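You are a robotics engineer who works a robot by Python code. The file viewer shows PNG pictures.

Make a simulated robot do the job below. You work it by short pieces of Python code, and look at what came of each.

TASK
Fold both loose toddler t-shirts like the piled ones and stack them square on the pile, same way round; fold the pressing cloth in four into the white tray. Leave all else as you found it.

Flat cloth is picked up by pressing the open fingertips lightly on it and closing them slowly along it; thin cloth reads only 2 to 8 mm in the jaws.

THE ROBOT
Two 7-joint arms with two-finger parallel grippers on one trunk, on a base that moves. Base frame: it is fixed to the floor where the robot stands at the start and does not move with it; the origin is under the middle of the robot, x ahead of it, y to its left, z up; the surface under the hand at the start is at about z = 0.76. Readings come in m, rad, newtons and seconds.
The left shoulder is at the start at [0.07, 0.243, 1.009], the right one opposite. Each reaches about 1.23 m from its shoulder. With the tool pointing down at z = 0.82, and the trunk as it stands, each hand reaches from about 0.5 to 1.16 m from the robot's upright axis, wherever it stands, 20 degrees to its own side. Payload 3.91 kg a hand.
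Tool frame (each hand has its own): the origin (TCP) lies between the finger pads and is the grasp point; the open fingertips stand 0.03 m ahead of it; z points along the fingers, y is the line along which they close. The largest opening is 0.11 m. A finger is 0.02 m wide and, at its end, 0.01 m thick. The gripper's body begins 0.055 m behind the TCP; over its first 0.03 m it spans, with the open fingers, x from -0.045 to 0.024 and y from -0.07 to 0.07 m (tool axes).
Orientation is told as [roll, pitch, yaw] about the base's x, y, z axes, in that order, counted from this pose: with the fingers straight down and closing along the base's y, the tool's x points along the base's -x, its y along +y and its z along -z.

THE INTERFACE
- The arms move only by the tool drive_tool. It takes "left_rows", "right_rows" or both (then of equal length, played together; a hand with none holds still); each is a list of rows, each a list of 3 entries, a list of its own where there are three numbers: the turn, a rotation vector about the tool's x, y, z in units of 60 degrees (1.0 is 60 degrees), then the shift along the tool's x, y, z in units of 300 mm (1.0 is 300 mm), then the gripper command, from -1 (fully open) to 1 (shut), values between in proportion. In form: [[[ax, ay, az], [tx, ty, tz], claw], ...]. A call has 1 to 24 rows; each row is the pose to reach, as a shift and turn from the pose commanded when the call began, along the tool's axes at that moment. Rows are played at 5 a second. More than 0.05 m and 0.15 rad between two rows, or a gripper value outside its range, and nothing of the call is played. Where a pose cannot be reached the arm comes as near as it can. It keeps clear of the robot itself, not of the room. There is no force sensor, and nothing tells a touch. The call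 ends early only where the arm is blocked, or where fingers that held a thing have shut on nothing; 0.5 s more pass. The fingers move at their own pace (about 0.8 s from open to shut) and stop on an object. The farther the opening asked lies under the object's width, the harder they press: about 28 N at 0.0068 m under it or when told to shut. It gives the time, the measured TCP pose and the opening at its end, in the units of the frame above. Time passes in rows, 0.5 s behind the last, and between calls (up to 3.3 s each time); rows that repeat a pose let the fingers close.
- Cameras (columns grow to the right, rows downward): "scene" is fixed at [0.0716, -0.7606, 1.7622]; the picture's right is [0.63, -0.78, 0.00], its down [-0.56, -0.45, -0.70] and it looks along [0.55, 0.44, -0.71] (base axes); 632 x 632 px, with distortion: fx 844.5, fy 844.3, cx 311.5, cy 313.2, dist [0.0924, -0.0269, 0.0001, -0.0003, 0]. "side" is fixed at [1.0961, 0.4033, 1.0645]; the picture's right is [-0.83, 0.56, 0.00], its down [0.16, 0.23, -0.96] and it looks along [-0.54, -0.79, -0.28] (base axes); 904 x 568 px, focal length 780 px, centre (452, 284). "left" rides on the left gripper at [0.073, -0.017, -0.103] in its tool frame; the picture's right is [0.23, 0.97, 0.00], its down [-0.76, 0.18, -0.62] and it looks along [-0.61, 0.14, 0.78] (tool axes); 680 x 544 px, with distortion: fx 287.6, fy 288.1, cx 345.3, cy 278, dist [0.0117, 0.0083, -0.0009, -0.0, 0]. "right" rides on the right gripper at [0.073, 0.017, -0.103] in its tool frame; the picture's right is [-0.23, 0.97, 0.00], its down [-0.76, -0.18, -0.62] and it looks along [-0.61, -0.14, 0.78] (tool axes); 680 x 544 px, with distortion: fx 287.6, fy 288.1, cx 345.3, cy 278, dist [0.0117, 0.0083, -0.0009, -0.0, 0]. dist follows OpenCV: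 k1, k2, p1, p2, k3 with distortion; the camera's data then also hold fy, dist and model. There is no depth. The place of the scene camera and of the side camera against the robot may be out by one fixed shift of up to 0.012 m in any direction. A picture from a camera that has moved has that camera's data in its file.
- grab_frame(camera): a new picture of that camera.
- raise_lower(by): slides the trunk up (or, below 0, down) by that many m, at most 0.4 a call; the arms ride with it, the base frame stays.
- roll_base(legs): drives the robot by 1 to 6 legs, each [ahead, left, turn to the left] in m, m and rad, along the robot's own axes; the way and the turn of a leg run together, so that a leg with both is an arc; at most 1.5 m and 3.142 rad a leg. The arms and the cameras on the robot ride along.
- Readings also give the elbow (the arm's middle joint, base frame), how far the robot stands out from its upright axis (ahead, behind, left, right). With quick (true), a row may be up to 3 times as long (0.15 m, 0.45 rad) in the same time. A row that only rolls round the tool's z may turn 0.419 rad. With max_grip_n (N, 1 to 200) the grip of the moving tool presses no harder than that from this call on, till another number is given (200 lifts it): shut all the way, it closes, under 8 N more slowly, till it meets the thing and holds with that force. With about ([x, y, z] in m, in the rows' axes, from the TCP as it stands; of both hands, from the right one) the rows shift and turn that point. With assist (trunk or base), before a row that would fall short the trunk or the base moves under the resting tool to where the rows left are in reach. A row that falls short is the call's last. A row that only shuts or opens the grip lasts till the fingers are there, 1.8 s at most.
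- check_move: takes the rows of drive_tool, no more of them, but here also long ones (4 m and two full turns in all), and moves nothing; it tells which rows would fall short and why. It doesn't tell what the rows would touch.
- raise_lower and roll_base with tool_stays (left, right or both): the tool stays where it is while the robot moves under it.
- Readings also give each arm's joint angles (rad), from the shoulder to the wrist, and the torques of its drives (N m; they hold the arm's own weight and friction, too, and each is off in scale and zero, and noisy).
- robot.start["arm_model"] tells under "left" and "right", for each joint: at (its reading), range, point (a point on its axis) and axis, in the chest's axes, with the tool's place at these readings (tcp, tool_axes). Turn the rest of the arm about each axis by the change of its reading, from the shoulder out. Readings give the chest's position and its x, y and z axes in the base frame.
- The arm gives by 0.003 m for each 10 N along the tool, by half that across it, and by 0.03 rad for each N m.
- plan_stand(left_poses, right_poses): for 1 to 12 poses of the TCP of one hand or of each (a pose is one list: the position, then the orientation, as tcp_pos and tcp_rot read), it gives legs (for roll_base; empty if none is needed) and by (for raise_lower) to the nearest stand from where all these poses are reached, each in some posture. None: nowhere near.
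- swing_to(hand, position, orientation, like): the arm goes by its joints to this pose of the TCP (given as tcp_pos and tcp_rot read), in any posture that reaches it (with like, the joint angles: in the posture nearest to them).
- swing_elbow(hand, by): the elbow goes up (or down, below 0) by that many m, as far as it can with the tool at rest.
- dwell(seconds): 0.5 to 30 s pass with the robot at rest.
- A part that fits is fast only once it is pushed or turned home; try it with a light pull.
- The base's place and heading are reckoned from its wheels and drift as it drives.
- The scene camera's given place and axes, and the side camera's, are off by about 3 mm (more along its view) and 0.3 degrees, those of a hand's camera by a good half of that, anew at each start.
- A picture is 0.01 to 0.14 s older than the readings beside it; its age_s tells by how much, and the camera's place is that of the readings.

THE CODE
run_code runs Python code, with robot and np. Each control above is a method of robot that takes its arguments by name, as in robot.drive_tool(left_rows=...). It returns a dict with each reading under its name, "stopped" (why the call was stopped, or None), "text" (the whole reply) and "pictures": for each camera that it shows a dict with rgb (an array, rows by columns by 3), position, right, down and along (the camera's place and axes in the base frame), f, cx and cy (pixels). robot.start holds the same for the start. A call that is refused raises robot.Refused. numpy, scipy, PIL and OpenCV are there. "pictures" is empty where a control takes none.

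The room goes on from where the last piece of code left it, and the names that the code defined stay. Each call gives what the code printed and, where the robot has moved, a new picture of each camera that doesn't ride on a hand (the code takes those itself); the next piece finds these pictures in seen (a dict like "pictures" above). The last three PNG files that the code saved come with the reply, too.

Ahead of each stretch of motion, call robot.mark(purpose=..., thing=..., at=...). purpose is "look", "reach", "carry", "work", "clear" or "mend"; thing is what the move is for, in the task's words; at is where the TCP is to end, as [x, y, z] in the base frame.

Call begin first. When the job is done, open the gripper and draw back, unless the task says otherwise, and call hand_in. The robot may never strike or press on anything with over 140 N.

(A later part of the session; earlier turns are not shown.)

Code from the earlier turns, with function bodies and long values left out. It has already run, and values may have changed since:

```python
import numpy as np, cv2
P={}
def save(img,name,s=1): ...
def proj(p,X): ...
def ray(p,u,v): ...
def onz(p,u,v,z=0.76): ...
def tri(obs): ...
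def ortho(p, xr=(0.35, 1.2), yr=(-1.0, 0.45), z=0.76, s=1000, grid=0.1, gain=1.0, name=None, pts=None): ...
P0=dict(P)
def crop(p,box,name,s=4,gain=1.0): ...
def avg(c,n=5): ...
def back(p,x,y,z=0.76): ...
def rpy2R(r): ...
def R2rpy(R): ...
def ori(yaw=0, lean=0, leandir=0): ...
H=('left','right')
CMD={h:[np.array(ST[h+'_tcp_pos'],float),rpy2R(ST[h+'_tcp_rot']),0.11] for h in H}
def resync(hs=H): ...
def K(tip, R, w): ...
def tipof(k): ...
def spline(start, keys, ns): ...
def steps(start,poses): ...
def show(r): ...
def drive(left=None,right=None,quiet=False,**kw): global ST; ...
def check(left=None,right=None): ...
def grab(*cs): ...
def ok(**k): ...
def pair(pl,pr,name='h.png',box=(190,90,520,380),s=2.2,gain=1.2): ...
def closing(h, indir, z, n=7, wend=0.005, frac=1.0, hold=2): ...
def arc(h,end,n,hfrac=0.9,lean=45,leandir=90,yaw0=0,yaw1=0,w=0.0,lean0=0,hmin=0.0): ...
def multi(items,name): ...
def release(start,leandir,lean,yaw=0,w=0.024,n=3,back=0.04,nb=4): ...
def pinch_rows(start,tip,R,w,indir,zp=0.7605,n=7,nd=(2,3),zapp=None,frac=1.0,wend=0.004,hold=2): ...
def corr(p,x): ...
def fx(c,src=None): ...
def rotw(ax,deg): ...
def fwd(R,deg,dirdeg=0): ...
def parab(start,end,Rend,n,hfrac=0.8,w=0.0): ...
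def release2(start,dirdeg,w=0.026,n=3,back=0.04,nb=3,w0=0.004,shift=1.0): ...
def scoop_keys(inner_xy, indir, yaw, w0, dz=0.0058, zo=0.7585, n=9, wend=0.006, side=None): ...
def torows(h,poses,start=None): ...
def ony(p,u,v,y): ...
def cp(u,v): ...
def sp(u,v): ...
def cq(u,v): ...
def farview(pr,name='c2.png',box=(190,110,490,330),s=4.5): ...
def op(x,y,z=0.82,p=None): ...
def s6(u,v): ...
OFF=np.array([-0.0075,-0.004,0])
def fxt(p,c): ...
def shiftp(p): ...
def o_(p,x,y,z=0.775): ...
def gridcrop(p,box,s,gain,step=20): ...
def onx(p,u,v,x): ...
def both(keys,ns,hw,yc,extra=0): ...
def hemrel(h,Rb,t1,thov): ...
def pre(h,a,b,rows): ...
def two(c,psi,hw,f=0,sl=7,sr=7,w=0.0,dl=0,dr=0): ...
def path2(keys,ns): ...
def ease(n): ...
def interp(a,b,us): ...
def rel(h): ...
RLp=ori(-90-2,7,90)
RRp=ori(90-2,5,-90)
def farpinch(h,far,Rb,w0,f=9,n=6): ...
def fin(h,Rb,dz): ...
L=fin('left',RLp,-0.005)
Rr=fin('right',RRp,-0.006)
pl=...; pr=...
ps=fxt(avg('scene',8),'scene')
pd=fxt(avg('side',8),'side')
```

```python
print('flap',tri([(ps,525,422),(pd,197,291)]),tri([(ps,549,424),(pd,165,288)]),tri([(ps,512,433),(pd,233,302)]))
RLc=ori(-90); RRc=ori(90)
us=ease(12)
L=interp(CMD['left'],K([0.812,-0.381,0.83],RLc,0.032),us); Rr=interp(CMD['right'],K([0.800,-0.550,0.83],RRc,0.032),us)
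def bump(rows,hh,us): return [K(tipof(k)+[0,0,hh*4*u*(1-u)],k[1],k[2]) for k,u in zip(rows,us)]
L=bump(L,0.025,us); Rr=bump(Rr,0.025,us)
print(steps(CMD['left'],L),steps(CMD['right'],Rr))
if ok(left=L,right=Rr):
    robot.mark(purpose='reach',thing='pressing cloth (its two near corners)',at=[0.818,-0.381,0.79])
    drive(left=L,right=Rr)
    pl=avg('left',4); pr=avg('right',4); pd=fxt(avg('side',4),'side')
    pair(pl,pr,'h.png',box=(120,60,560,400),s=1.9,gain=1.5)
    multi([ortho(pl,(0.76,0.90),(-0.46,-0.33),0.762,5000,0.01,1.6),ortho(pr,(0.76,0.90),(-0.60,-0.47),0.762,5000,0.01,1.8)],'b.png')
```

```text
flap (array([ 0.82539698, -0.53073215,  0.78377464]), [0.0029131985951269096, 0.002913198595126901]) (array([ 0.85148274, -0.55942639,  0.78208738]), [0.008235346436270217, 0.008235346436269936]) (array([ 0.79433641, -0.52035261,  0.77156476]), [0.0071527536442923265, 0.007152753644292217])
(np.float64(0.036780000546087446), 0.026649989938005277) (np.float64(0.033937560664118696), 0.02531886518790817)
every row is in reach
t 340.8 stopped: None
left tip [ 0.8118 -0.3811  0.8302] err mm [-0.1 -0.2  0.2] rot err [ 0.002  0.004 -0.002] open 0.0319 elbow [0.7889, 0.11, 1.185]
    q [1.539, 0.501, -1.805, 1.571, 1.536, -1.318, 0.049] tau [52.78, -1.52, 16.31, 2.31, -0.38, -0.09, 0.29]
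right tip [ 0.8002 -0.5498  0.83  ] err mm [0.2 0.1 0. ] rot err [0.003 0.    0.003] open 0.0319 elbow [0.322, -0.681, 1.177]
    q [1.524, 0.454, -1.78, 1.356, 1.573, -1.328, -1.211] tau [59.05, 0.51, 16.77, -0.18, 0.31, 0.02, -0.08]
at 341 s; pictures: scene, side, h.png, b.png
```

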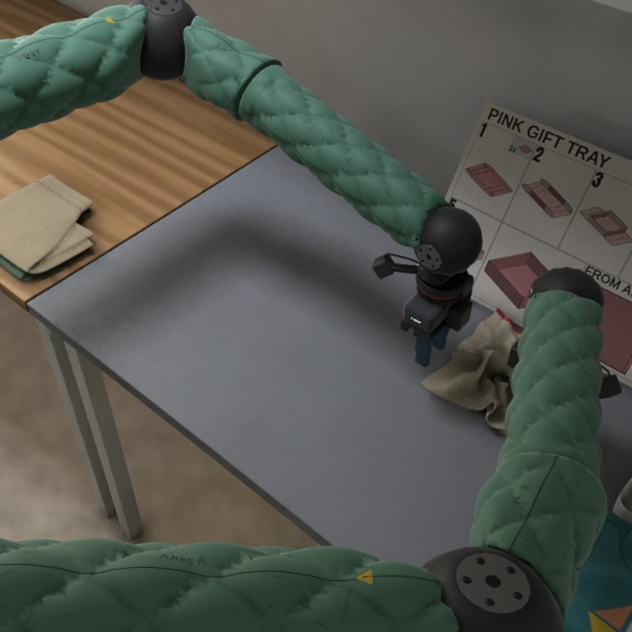

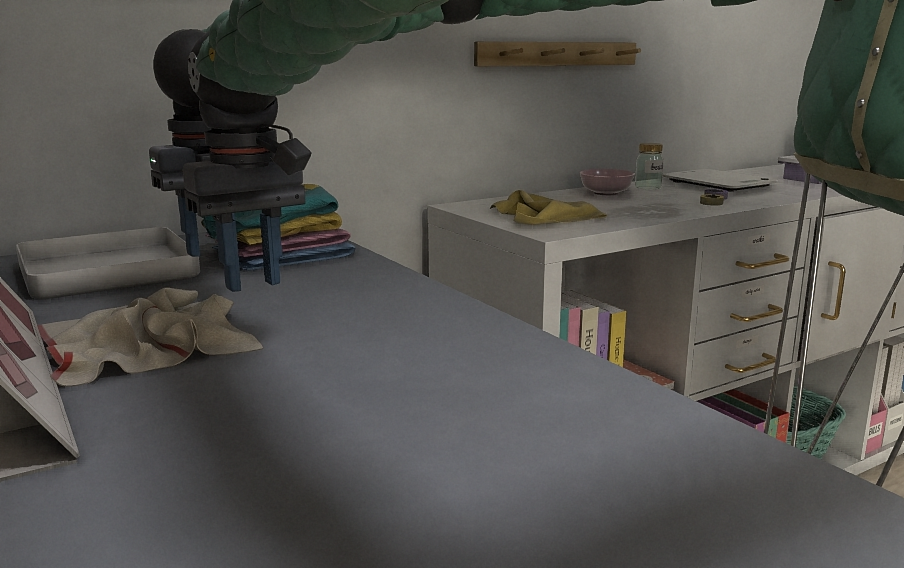

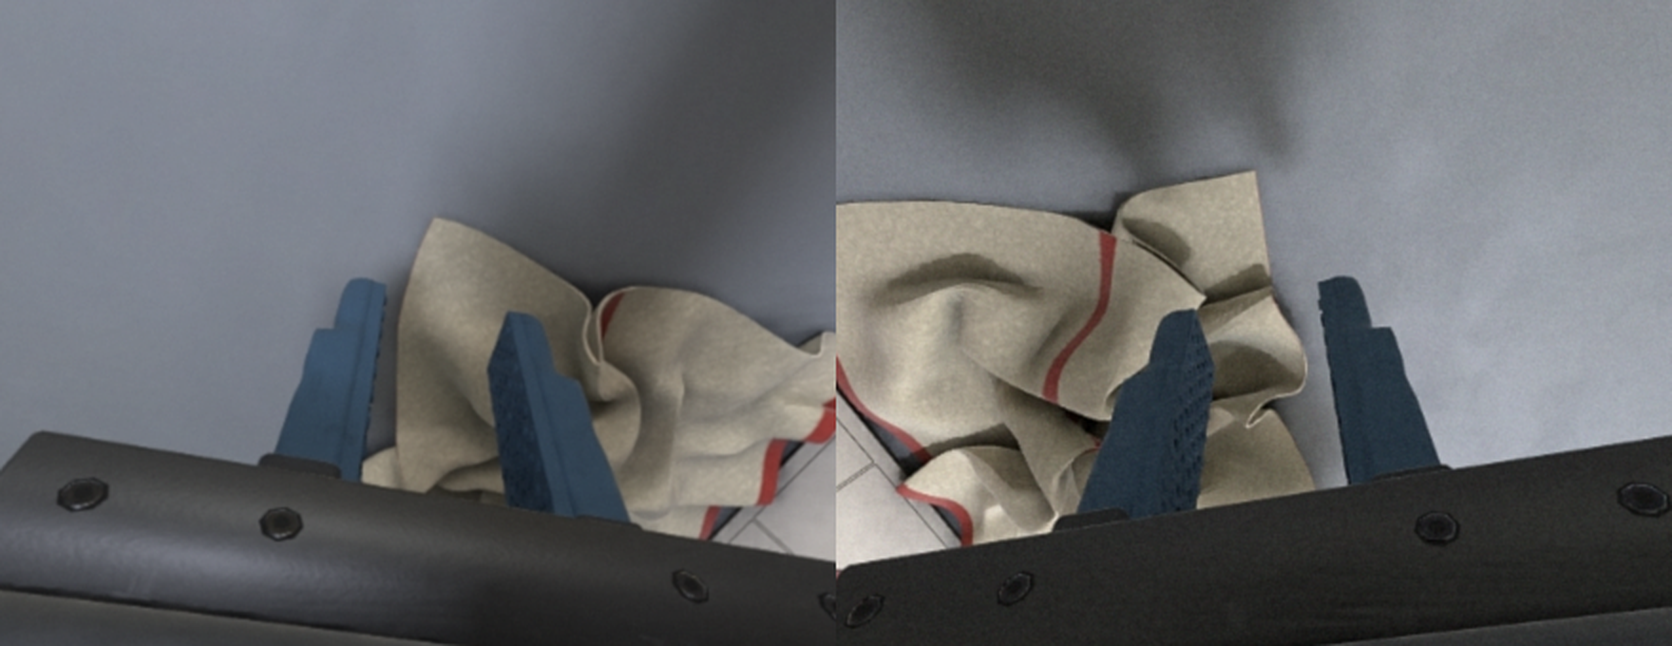

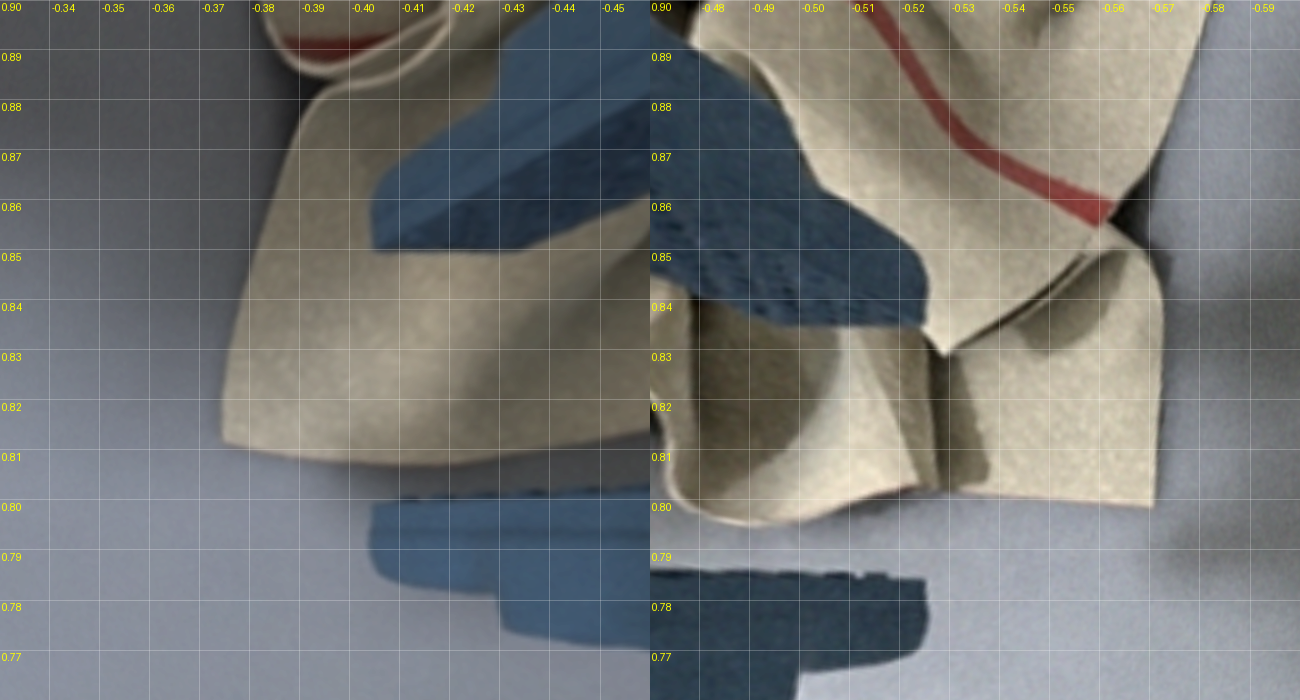

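```python
OFF=OFF+np.array([0.001,-0.008,0])
L=pinch_rows(CMD['left'],[0.8205,-0.389],RLc,0.029,[1,0,0],zp=0.7592,n=7,nd=(3,3),hold=2)
Rr=pinch_rows(CMD['right'],[0.8105,-0.558],RRc,0.028,[1,0,0],zp=0.7592,n=7,nd=(3,3),hold=2)
print(len(L),steps(CMD['left'],L),steps(CMD['right'],Rr))
if ok(left=L,right=Rr):
    drive(left=L,right=Rr)
    pl=avg('left',3); pr=avg('right',3); pd=fxt(avg('side',3),'side')
    multi([gridcrop(pl,(270,130,450,330),4.5,1.6),gridcrop(pr,(260,130,440,330),4.5,1.7)],'a.png')
    gridcrop(pd,(120,260,300,380),7,1.8).save('sd.png')
```

```text
16 (np.float64(0.027188551333996017), 1.1443916996305589e-16) (np.float64(0.027350075895465106), 2.220462989844635e-16)
every row is in reach
t 344.8 stopped: None
left tip [ 0.8331 -0.3895  0.7618] err mm [ 0.1 -0.5  2.6] rot err [ 0.     0.    -0.003] open 0.0022 elbow [0.783, 0.09, 1.146]
    q [1.468, 0.463, -1.827, 1.461, 1.499, -1.255, -0.007] tau [49.99, -0.81, 12.48, 3.14, -0.35, 0.23, 0.15]
right tip [ 0.8227 -0.5576  0.7617] err mm [0.1 0.2 2.5] rot err [ 0.005 -0.004  0.003] open 0.0022 elbow [0.344, -0.659, 1.133]
    q [1.442, 0.394, -1.78, 1.22, 1.541, -1.274, -1.274] tau [56.63, 0.88, 14.07, 0.08, 0.35, -0.13, -0.06]
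at 345 s; pictures: scene, side, a.png, sd.png
```

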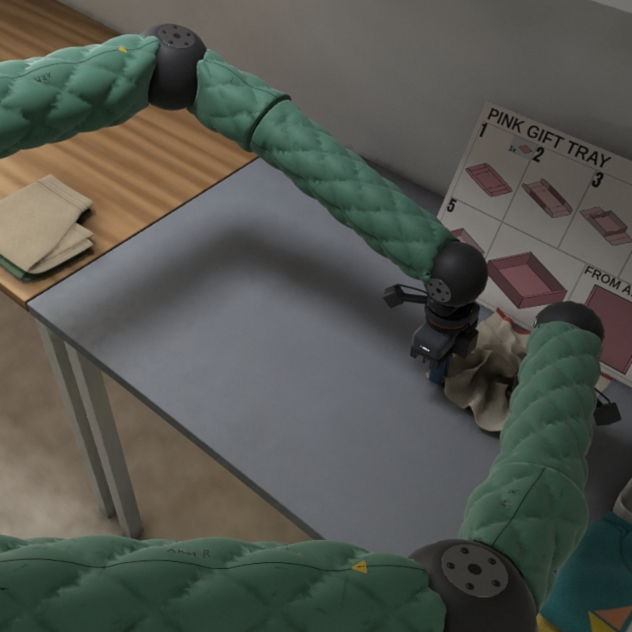

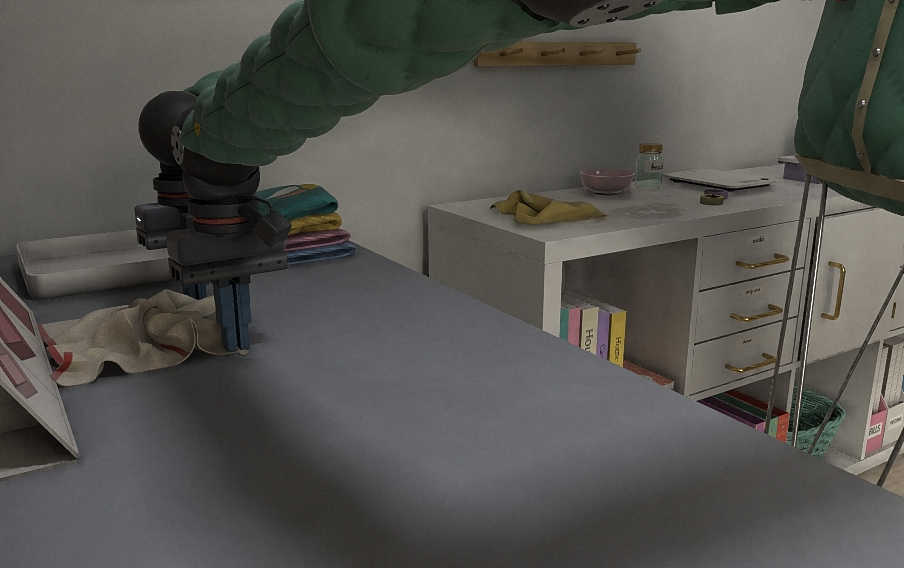

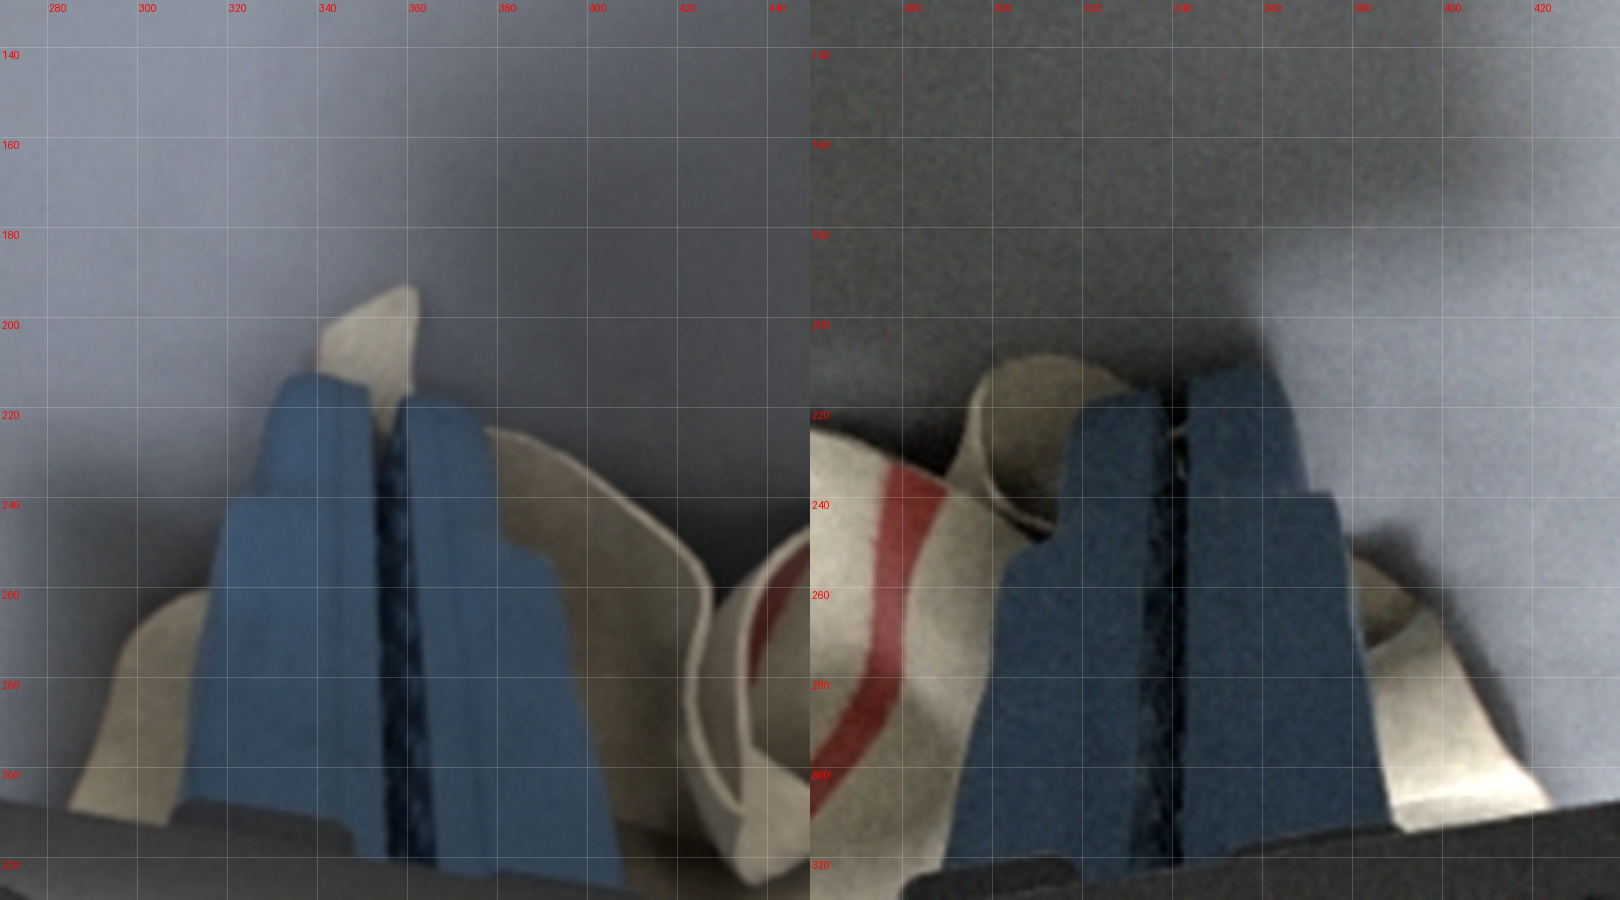

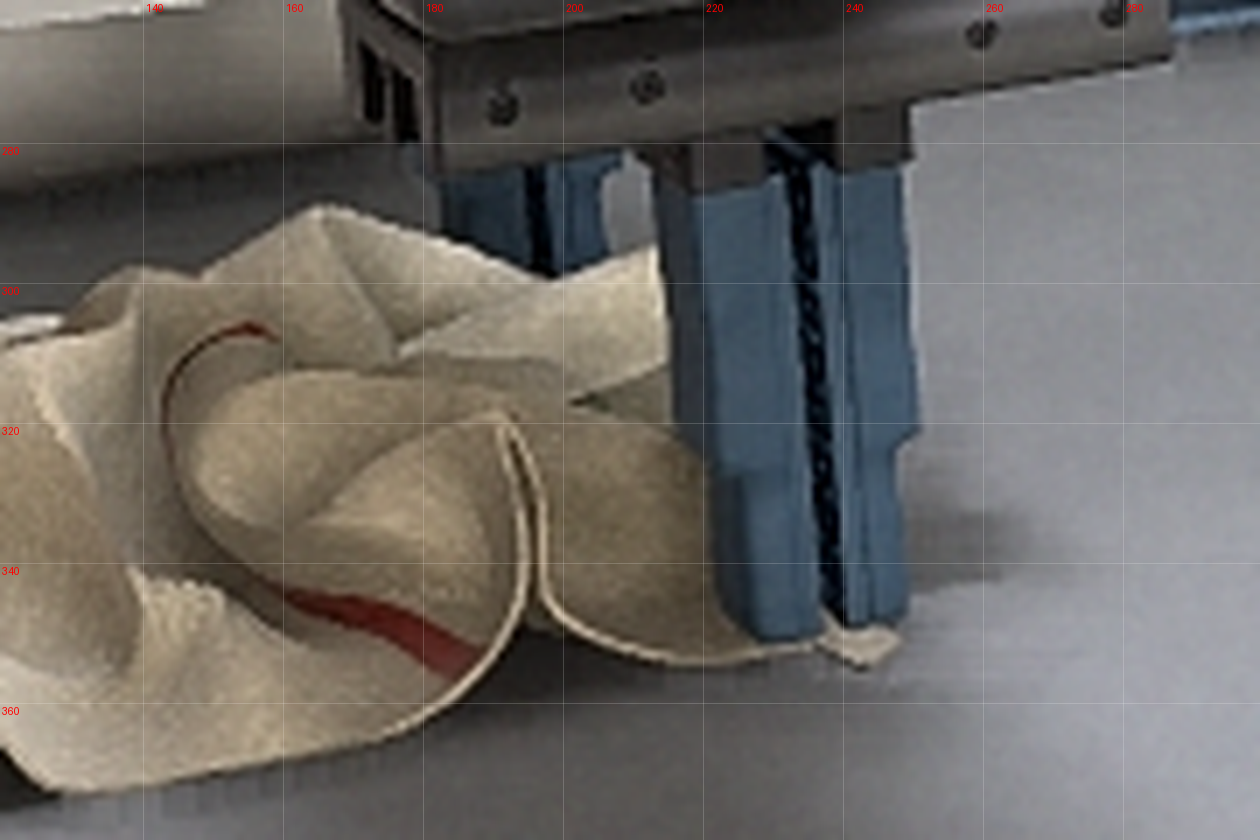

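```python
ks=[two([0.80,-0.465,0.81],-3,0.090,0,0,0),two([0.745,-0.425,0.91],-3,0.108,0,0,0),two([0.695,-0.37,1.02],-2,0.120,0,0,0),two([0.675,-0.33,1.10],0,0.125,0,0,0)]
L,Rr=path2(ks,[4,5,5,5])
print(len(L),steps(CMD['left'],L),steps(CMD['right'],Rr))
if ok(left=L,right=Rr):
    robot.mark(purpose='work',thing='pressing cloth (lifting it to hang flat)',at=[float(v) for v in L[-1][0]])
    drive(left=L,right=Rr)
    pl,pr=grab('left','right')
    pair(pl,pr,'h.png',box=(120,0,560,400),s=1.9,gain=1.5)
```

```text
19 (np.float64(0.029386890663211287), 0.013089969389957757) (np.float64(0.027156429255863174), 0.01308996938995765)
every row is in reach
t 349.2 stopped: None
left tip [ 0.6755 -0.2051  1.1007] err mm [ 0.4 -0.1  0.7] rot err [-0.    -0.002 -0.001] open 0.0022 elbow [0.766, 0.291, 1.321]
    q [1.869, 0.824, -1.665, 2.142, 1.796, -1.567, 0.278] tau [40.64, -7.28, 14.27, -0.85, -0.1, -0.03, 0.2]
right tip [ 0.6752 -0.455   1.1001] err mm [0.3 0.  0.1] rot err [ 0.     0.002 -0.002] open 0.0022 elbow [0.242, -0.719, 1.316]
    q [1.812, 0.607, -1.653, 1.801, 1.766, -1.578, -0.927] tau [52.13, -2.28, 17.87, -2.7, 0.36, 0.03, -0.01]
at 349 s; pictures: scene, side, h.png
```

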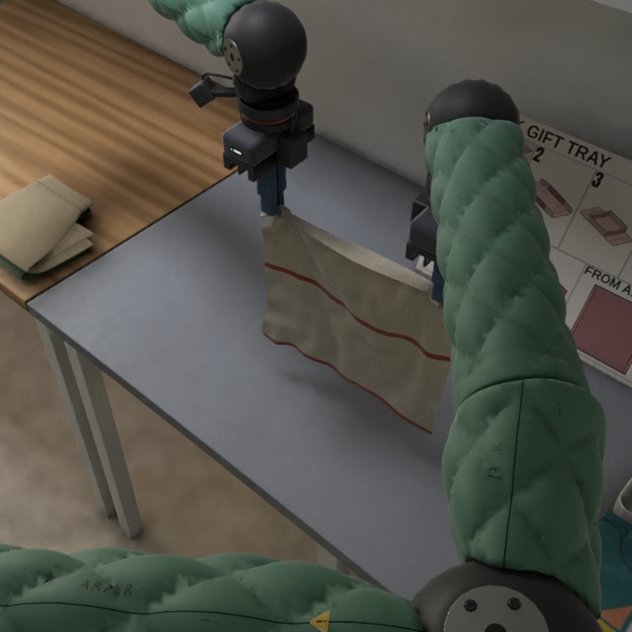

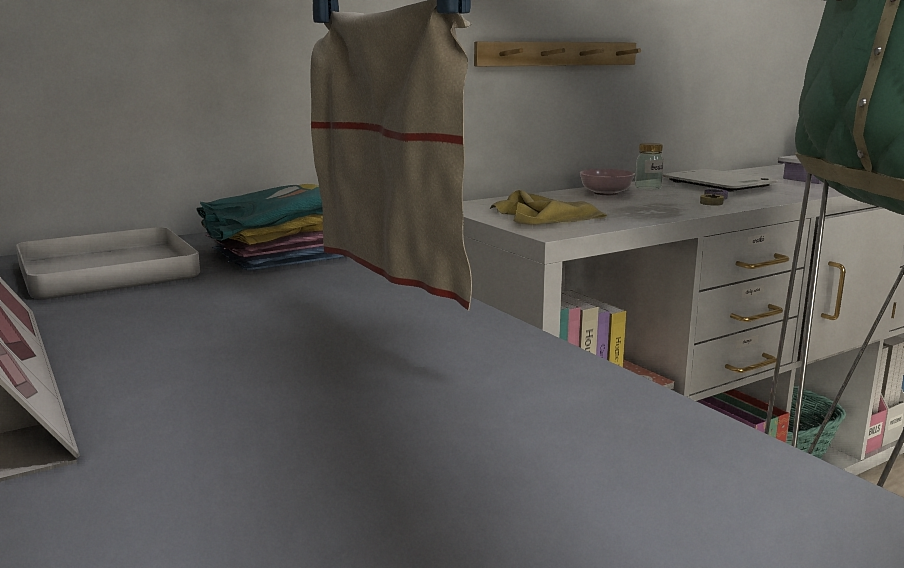

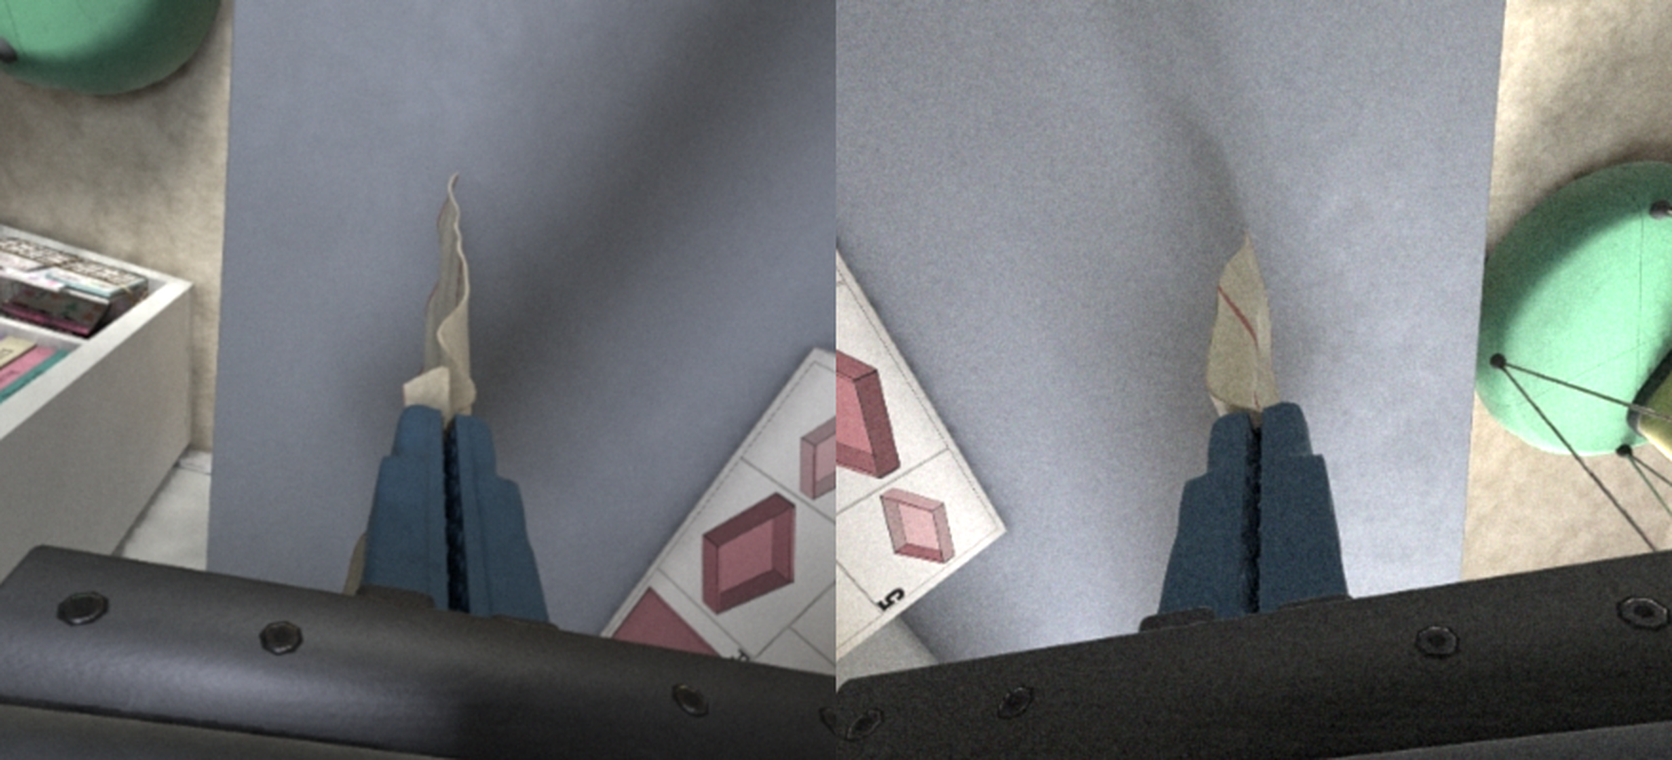

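```python
pl=avg('left',3); pr=avg('right',3); pd=fxt(avg('side',3),'side'); ps=fxt(avg('scene',4),'scene')
multi([gridcrop(ps,(245,190,465,445),4,1.8),gridcrop(pd,(295,0,490,320),3.2,1.8)],'a.png')
multi([gridcrop(pl,(310,70,400,230),5,1.6),gridcrop(pr,(295,100,385,260),5,1.6)],'b.png')
```

```text
at 351 s; pictures: a.png, b.png
```

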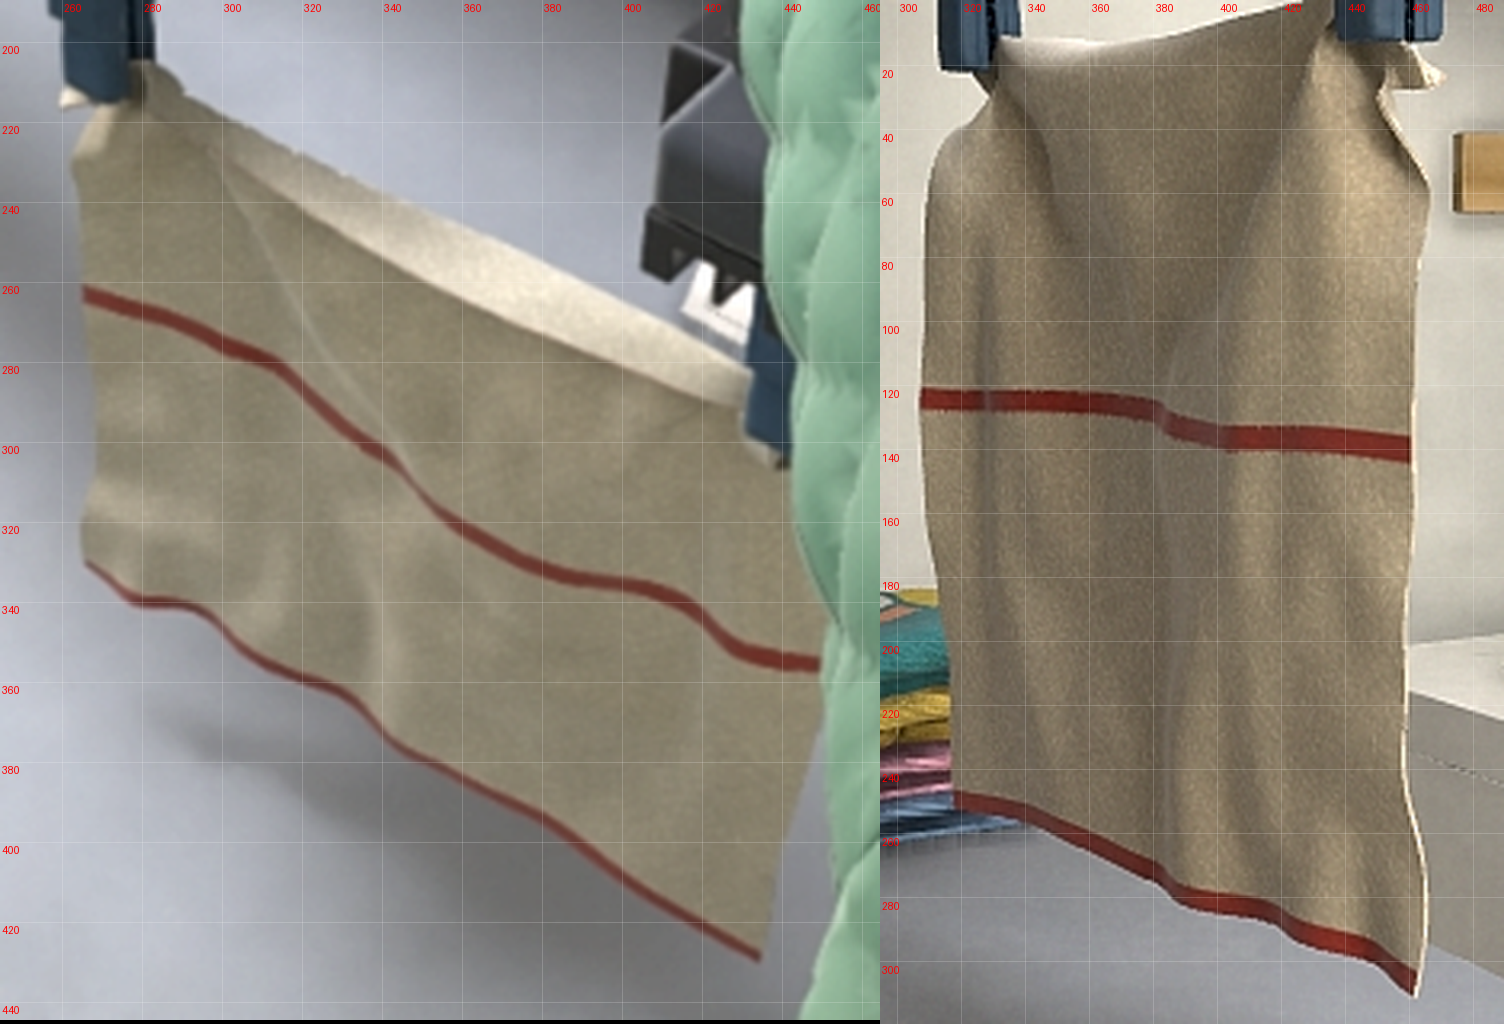

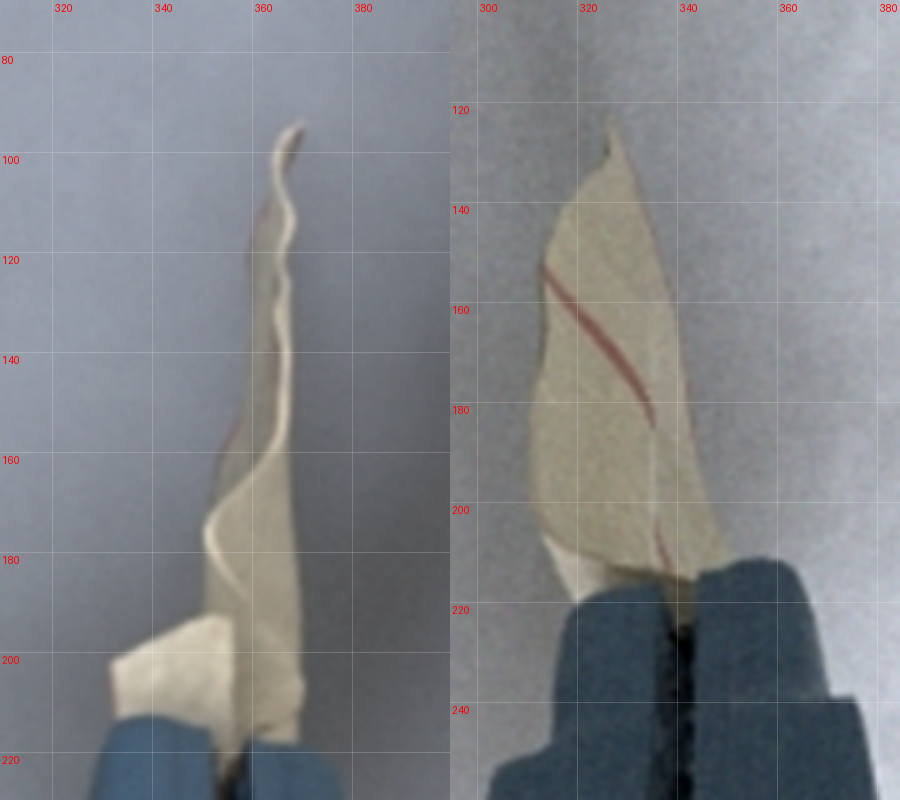

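```python
BL=tri([(ps,265.5,331),(pd,462,311),(pl,370,94.5)]); BR=tri([(ps,434,430),(pd,317.5,252),(pr,327,123)])
ML=tri([(ps,265,263),(pd,461,140),(pl,366,140)]); MR=tri([(pd,307,124),(pr,313,153)])
for n_,v in (('BL',BL),('BR',BR),('ML',ML),('MR',MR)): print(n_,v[0].round(4),np.round(v[1],4))
print(np.linalg.norm(BL[0]-BR[0]),np.linalg.norm(BL[0]-ML[0]),np.linalg.norm(BR[0]-MR[0]),np.linalg.norm(ML[0]-MR[0]))
print(tri([(ps,265.5,331),(pd,462,311)]),tri([(ps,434,430),(pd,317.5,252)]))
for h in H: print(proj(pd,tipof(CMD[h])).round(1),proj(ps,tipof(CMD[h])).round(1))
```

```text
BL [ 0.693  -0.1664  0.836 ] [0.0038 0.0009 0.0036]
BR [ 0.6982 -0.461   0.8322] [0.0017 0.0035 0.0023]
ML [ 0.6836 -0.1822  0.99  ] [0.0041 0.0012 0.0033]
MR [ 0.7014 -0.4679  0.9861] [0.0029 0.0029]
0.29468194930241054 0.1550950586445479 0.15404821799787144 0.2862673199598642
(array([ 0.69054755, -0.16673501,  0.83601007]), [0.0018559500933818694, 0.0018559500933821433]) (array([ 0.69900357, -0.46201012,  0.83190956]), [0.0024869720648282904, 0.0024869720648282223])
[455.6  12.1] [273.3 206.9]
[330.9  21.8] [443.1 294.9]
at 351 s; pictures: none, as the robot has not moved
```

```python
hw=0.131
ks=[two([0.682,-0.33,1.04],0,hw,3,0,0),two([0.725,-0.33,0.99],0,hw,8,0,0),two([0.79,-0.33,0.93],0,hw,10,0,0),two([0.845,-0.33,0.885],0,hw,4,0,0)]
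L,Rr=path2(ks,[4,3,4,4])
print(len(L),steps(CMD['left'],L),steps(CMD['right'],Rr))
if ok(left=L,right=Rr):
    robot.mark(purpose='work',thing='pressing cloth (first fold)',at=[0.73,-0.199,0.80])
    drive(left=L,right=Rr)
    pl=avg('left',3); pr=avg('right',3); pd=fxt(avg('side',3),'side'); ps=fxt(avg('scene',3),'scene')
    pair(pl,pr,'h.png',box=(80,0,600,400),s=1.6,gain=1.5)
    multi([ortho(p,(0.64,0.92),(-0.52,-0.12),0.762,1600,0.02,1.6) for p in (pl,pr,pd)],'b.png')
```

```text
15 (np.float64(0.0245107110028306), 0.029088820866572173) (np.float64(0.0245107110028306), 0.029088820866572173)
every row is in reach
t 354.1 stopped: None
left tip [ 0.8454 -0.1989  0.8853] err mm [0.5 0.  0.3] rot err [ 0.002  0.005 -0.   ] open 0.0022 elbow [0.778, 0.291, 1.211]
    q [1.6, 0.84, -1.785, 1.798, 1.613, -1.381, -0.082] tau [45.51, 0.18, 15.71, 2.63, -0.37, -0.33, 0.17]
right tip [ 0.8456 -0.46    0.8849] err mm [ 0.6  0.9 -0.1] rot err [0.002 0.    0.   ] open 0.0022 elbow [0.386, -0.627, 1.201]
    q [1.573, 0.3, -1.756, 1.279, 1.648, -1.449, -1.145] tau [62.11, 2.15, 16.36, -1.68, -0.2, -0.2, -0.01]
at 354 s; pictures: scene, side, h.png, b.png
```

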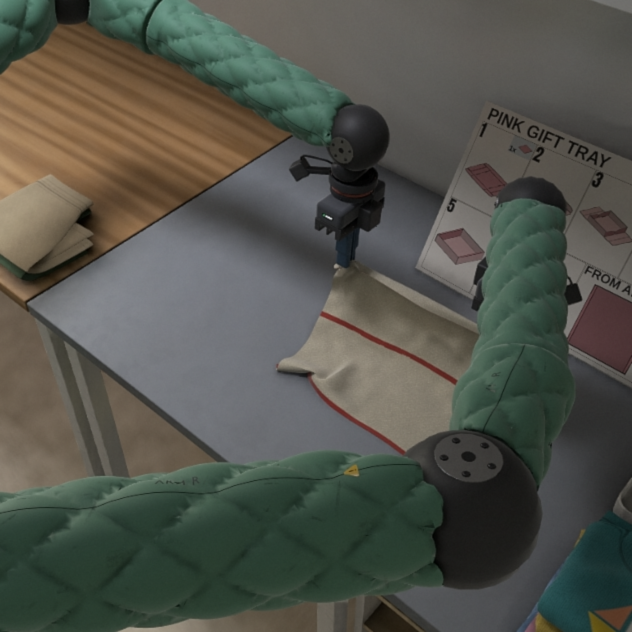

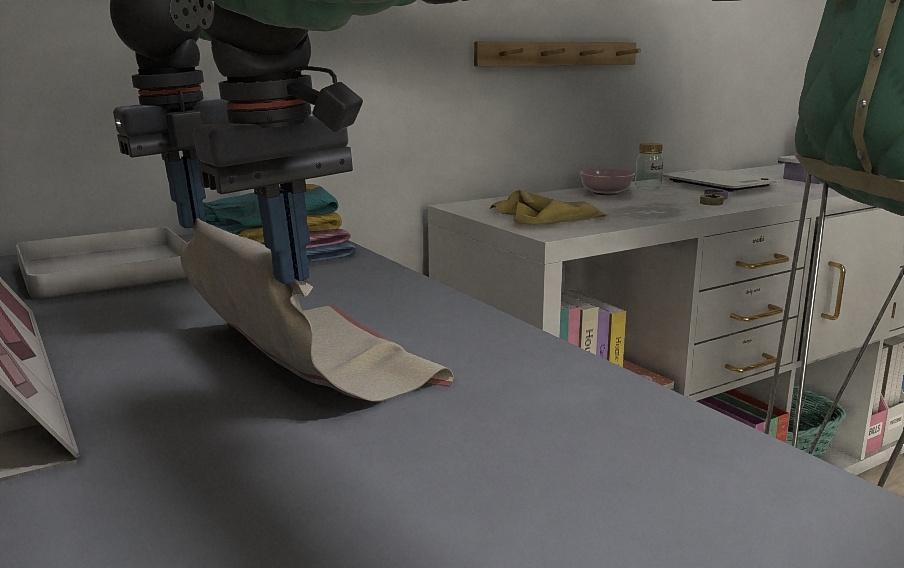

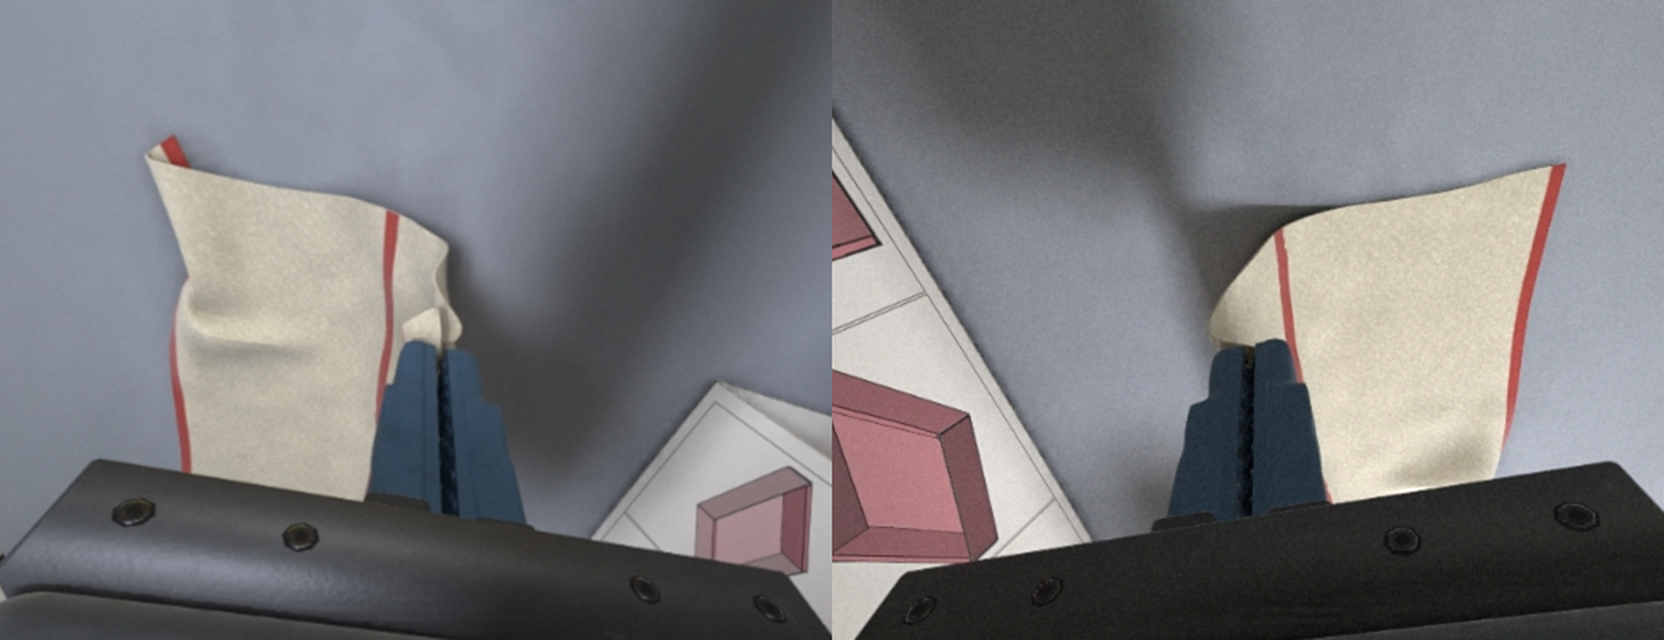

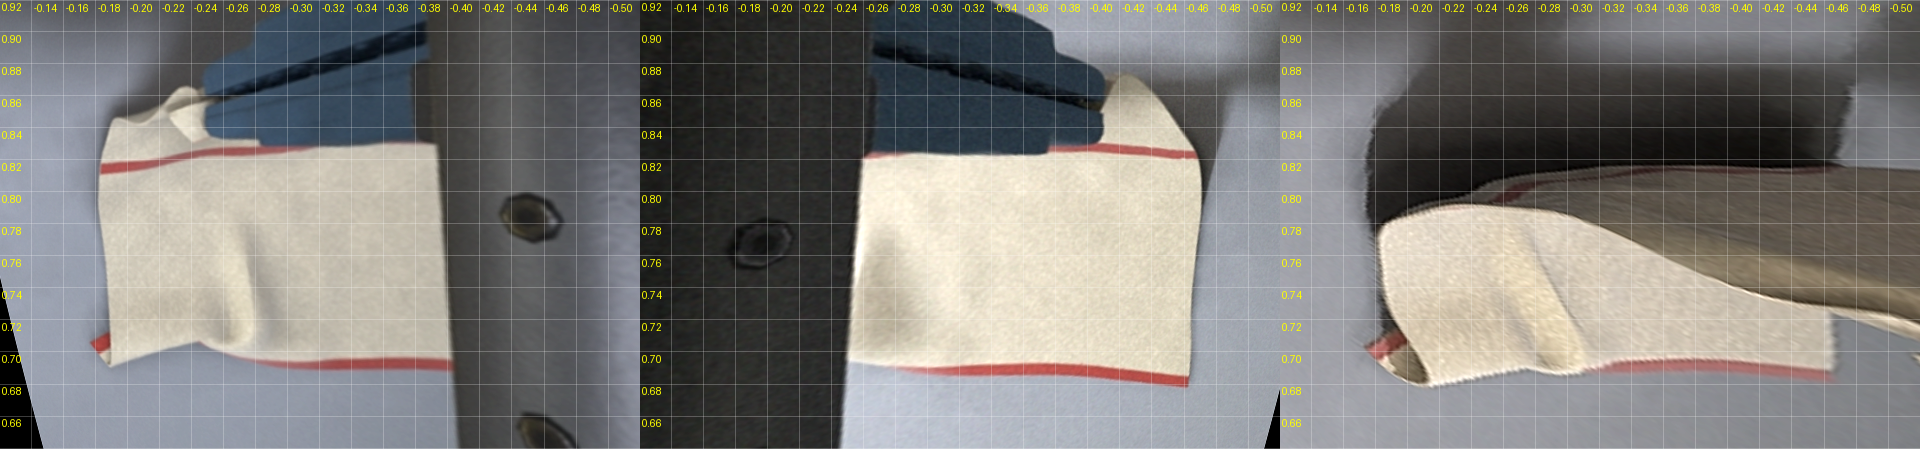

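```python
L,Rr=path2([two([0.912,-0.33,0.885],0,hw,4,0,0)],[4])
if ok(left=L,right=Rr):
    robot.mark(purpose='mend',thing='pressing cloth (corner curled under)',at=[float(v) for v in L[-1][0]])
    drive(left=L,right=Rr)
    pl=avg('left',3); pr=avg('right',3); pd=fxt(avg('side',3),'side'); ps=fxt(avg('scene',3),'scene')
    gridcrop(pd,(100,200,470,430),4,1.6).save('sd.png')
    multi([ortho(p,(0.66,0.98),(-0.52,-0.12),0.762,1600,0.02,1.6) for p in (pl,pr,ps)],'b.png')
```

```text
every row is in reach
t 355.6 stopped: None
left tip [ 0.9128 -0.1983  0.8855] err mm [0.9 0.7 0.5] rot err [ 0.     0.005 -0.   ] open 0.0022 elbow [0.781, 0.278, 1.214]
    q [1.599, 0.815, -1.787, 1.642, 1.641, -1.384, -0.215] tau [48.25, -0.54, 16.18, 1.46, -0.33, -0.49, 0.24]
right tip [ 0.9128 -0.4596  0.8856] err mm [0.8 1.3 0.6] rot err [0.002 0.    0.   ] open 0.0022 elbow [0.433, -0.571, 1.194]
    q [1.55, 0.164, -1.74, 1.021, 1.66, -1.468, -1.265] tau [64.44, 2.14, 13.87, -2.01, -0.27, -0.24, -0.05]
at 356 s; pictures: scene, side, sd.png, b.png
```

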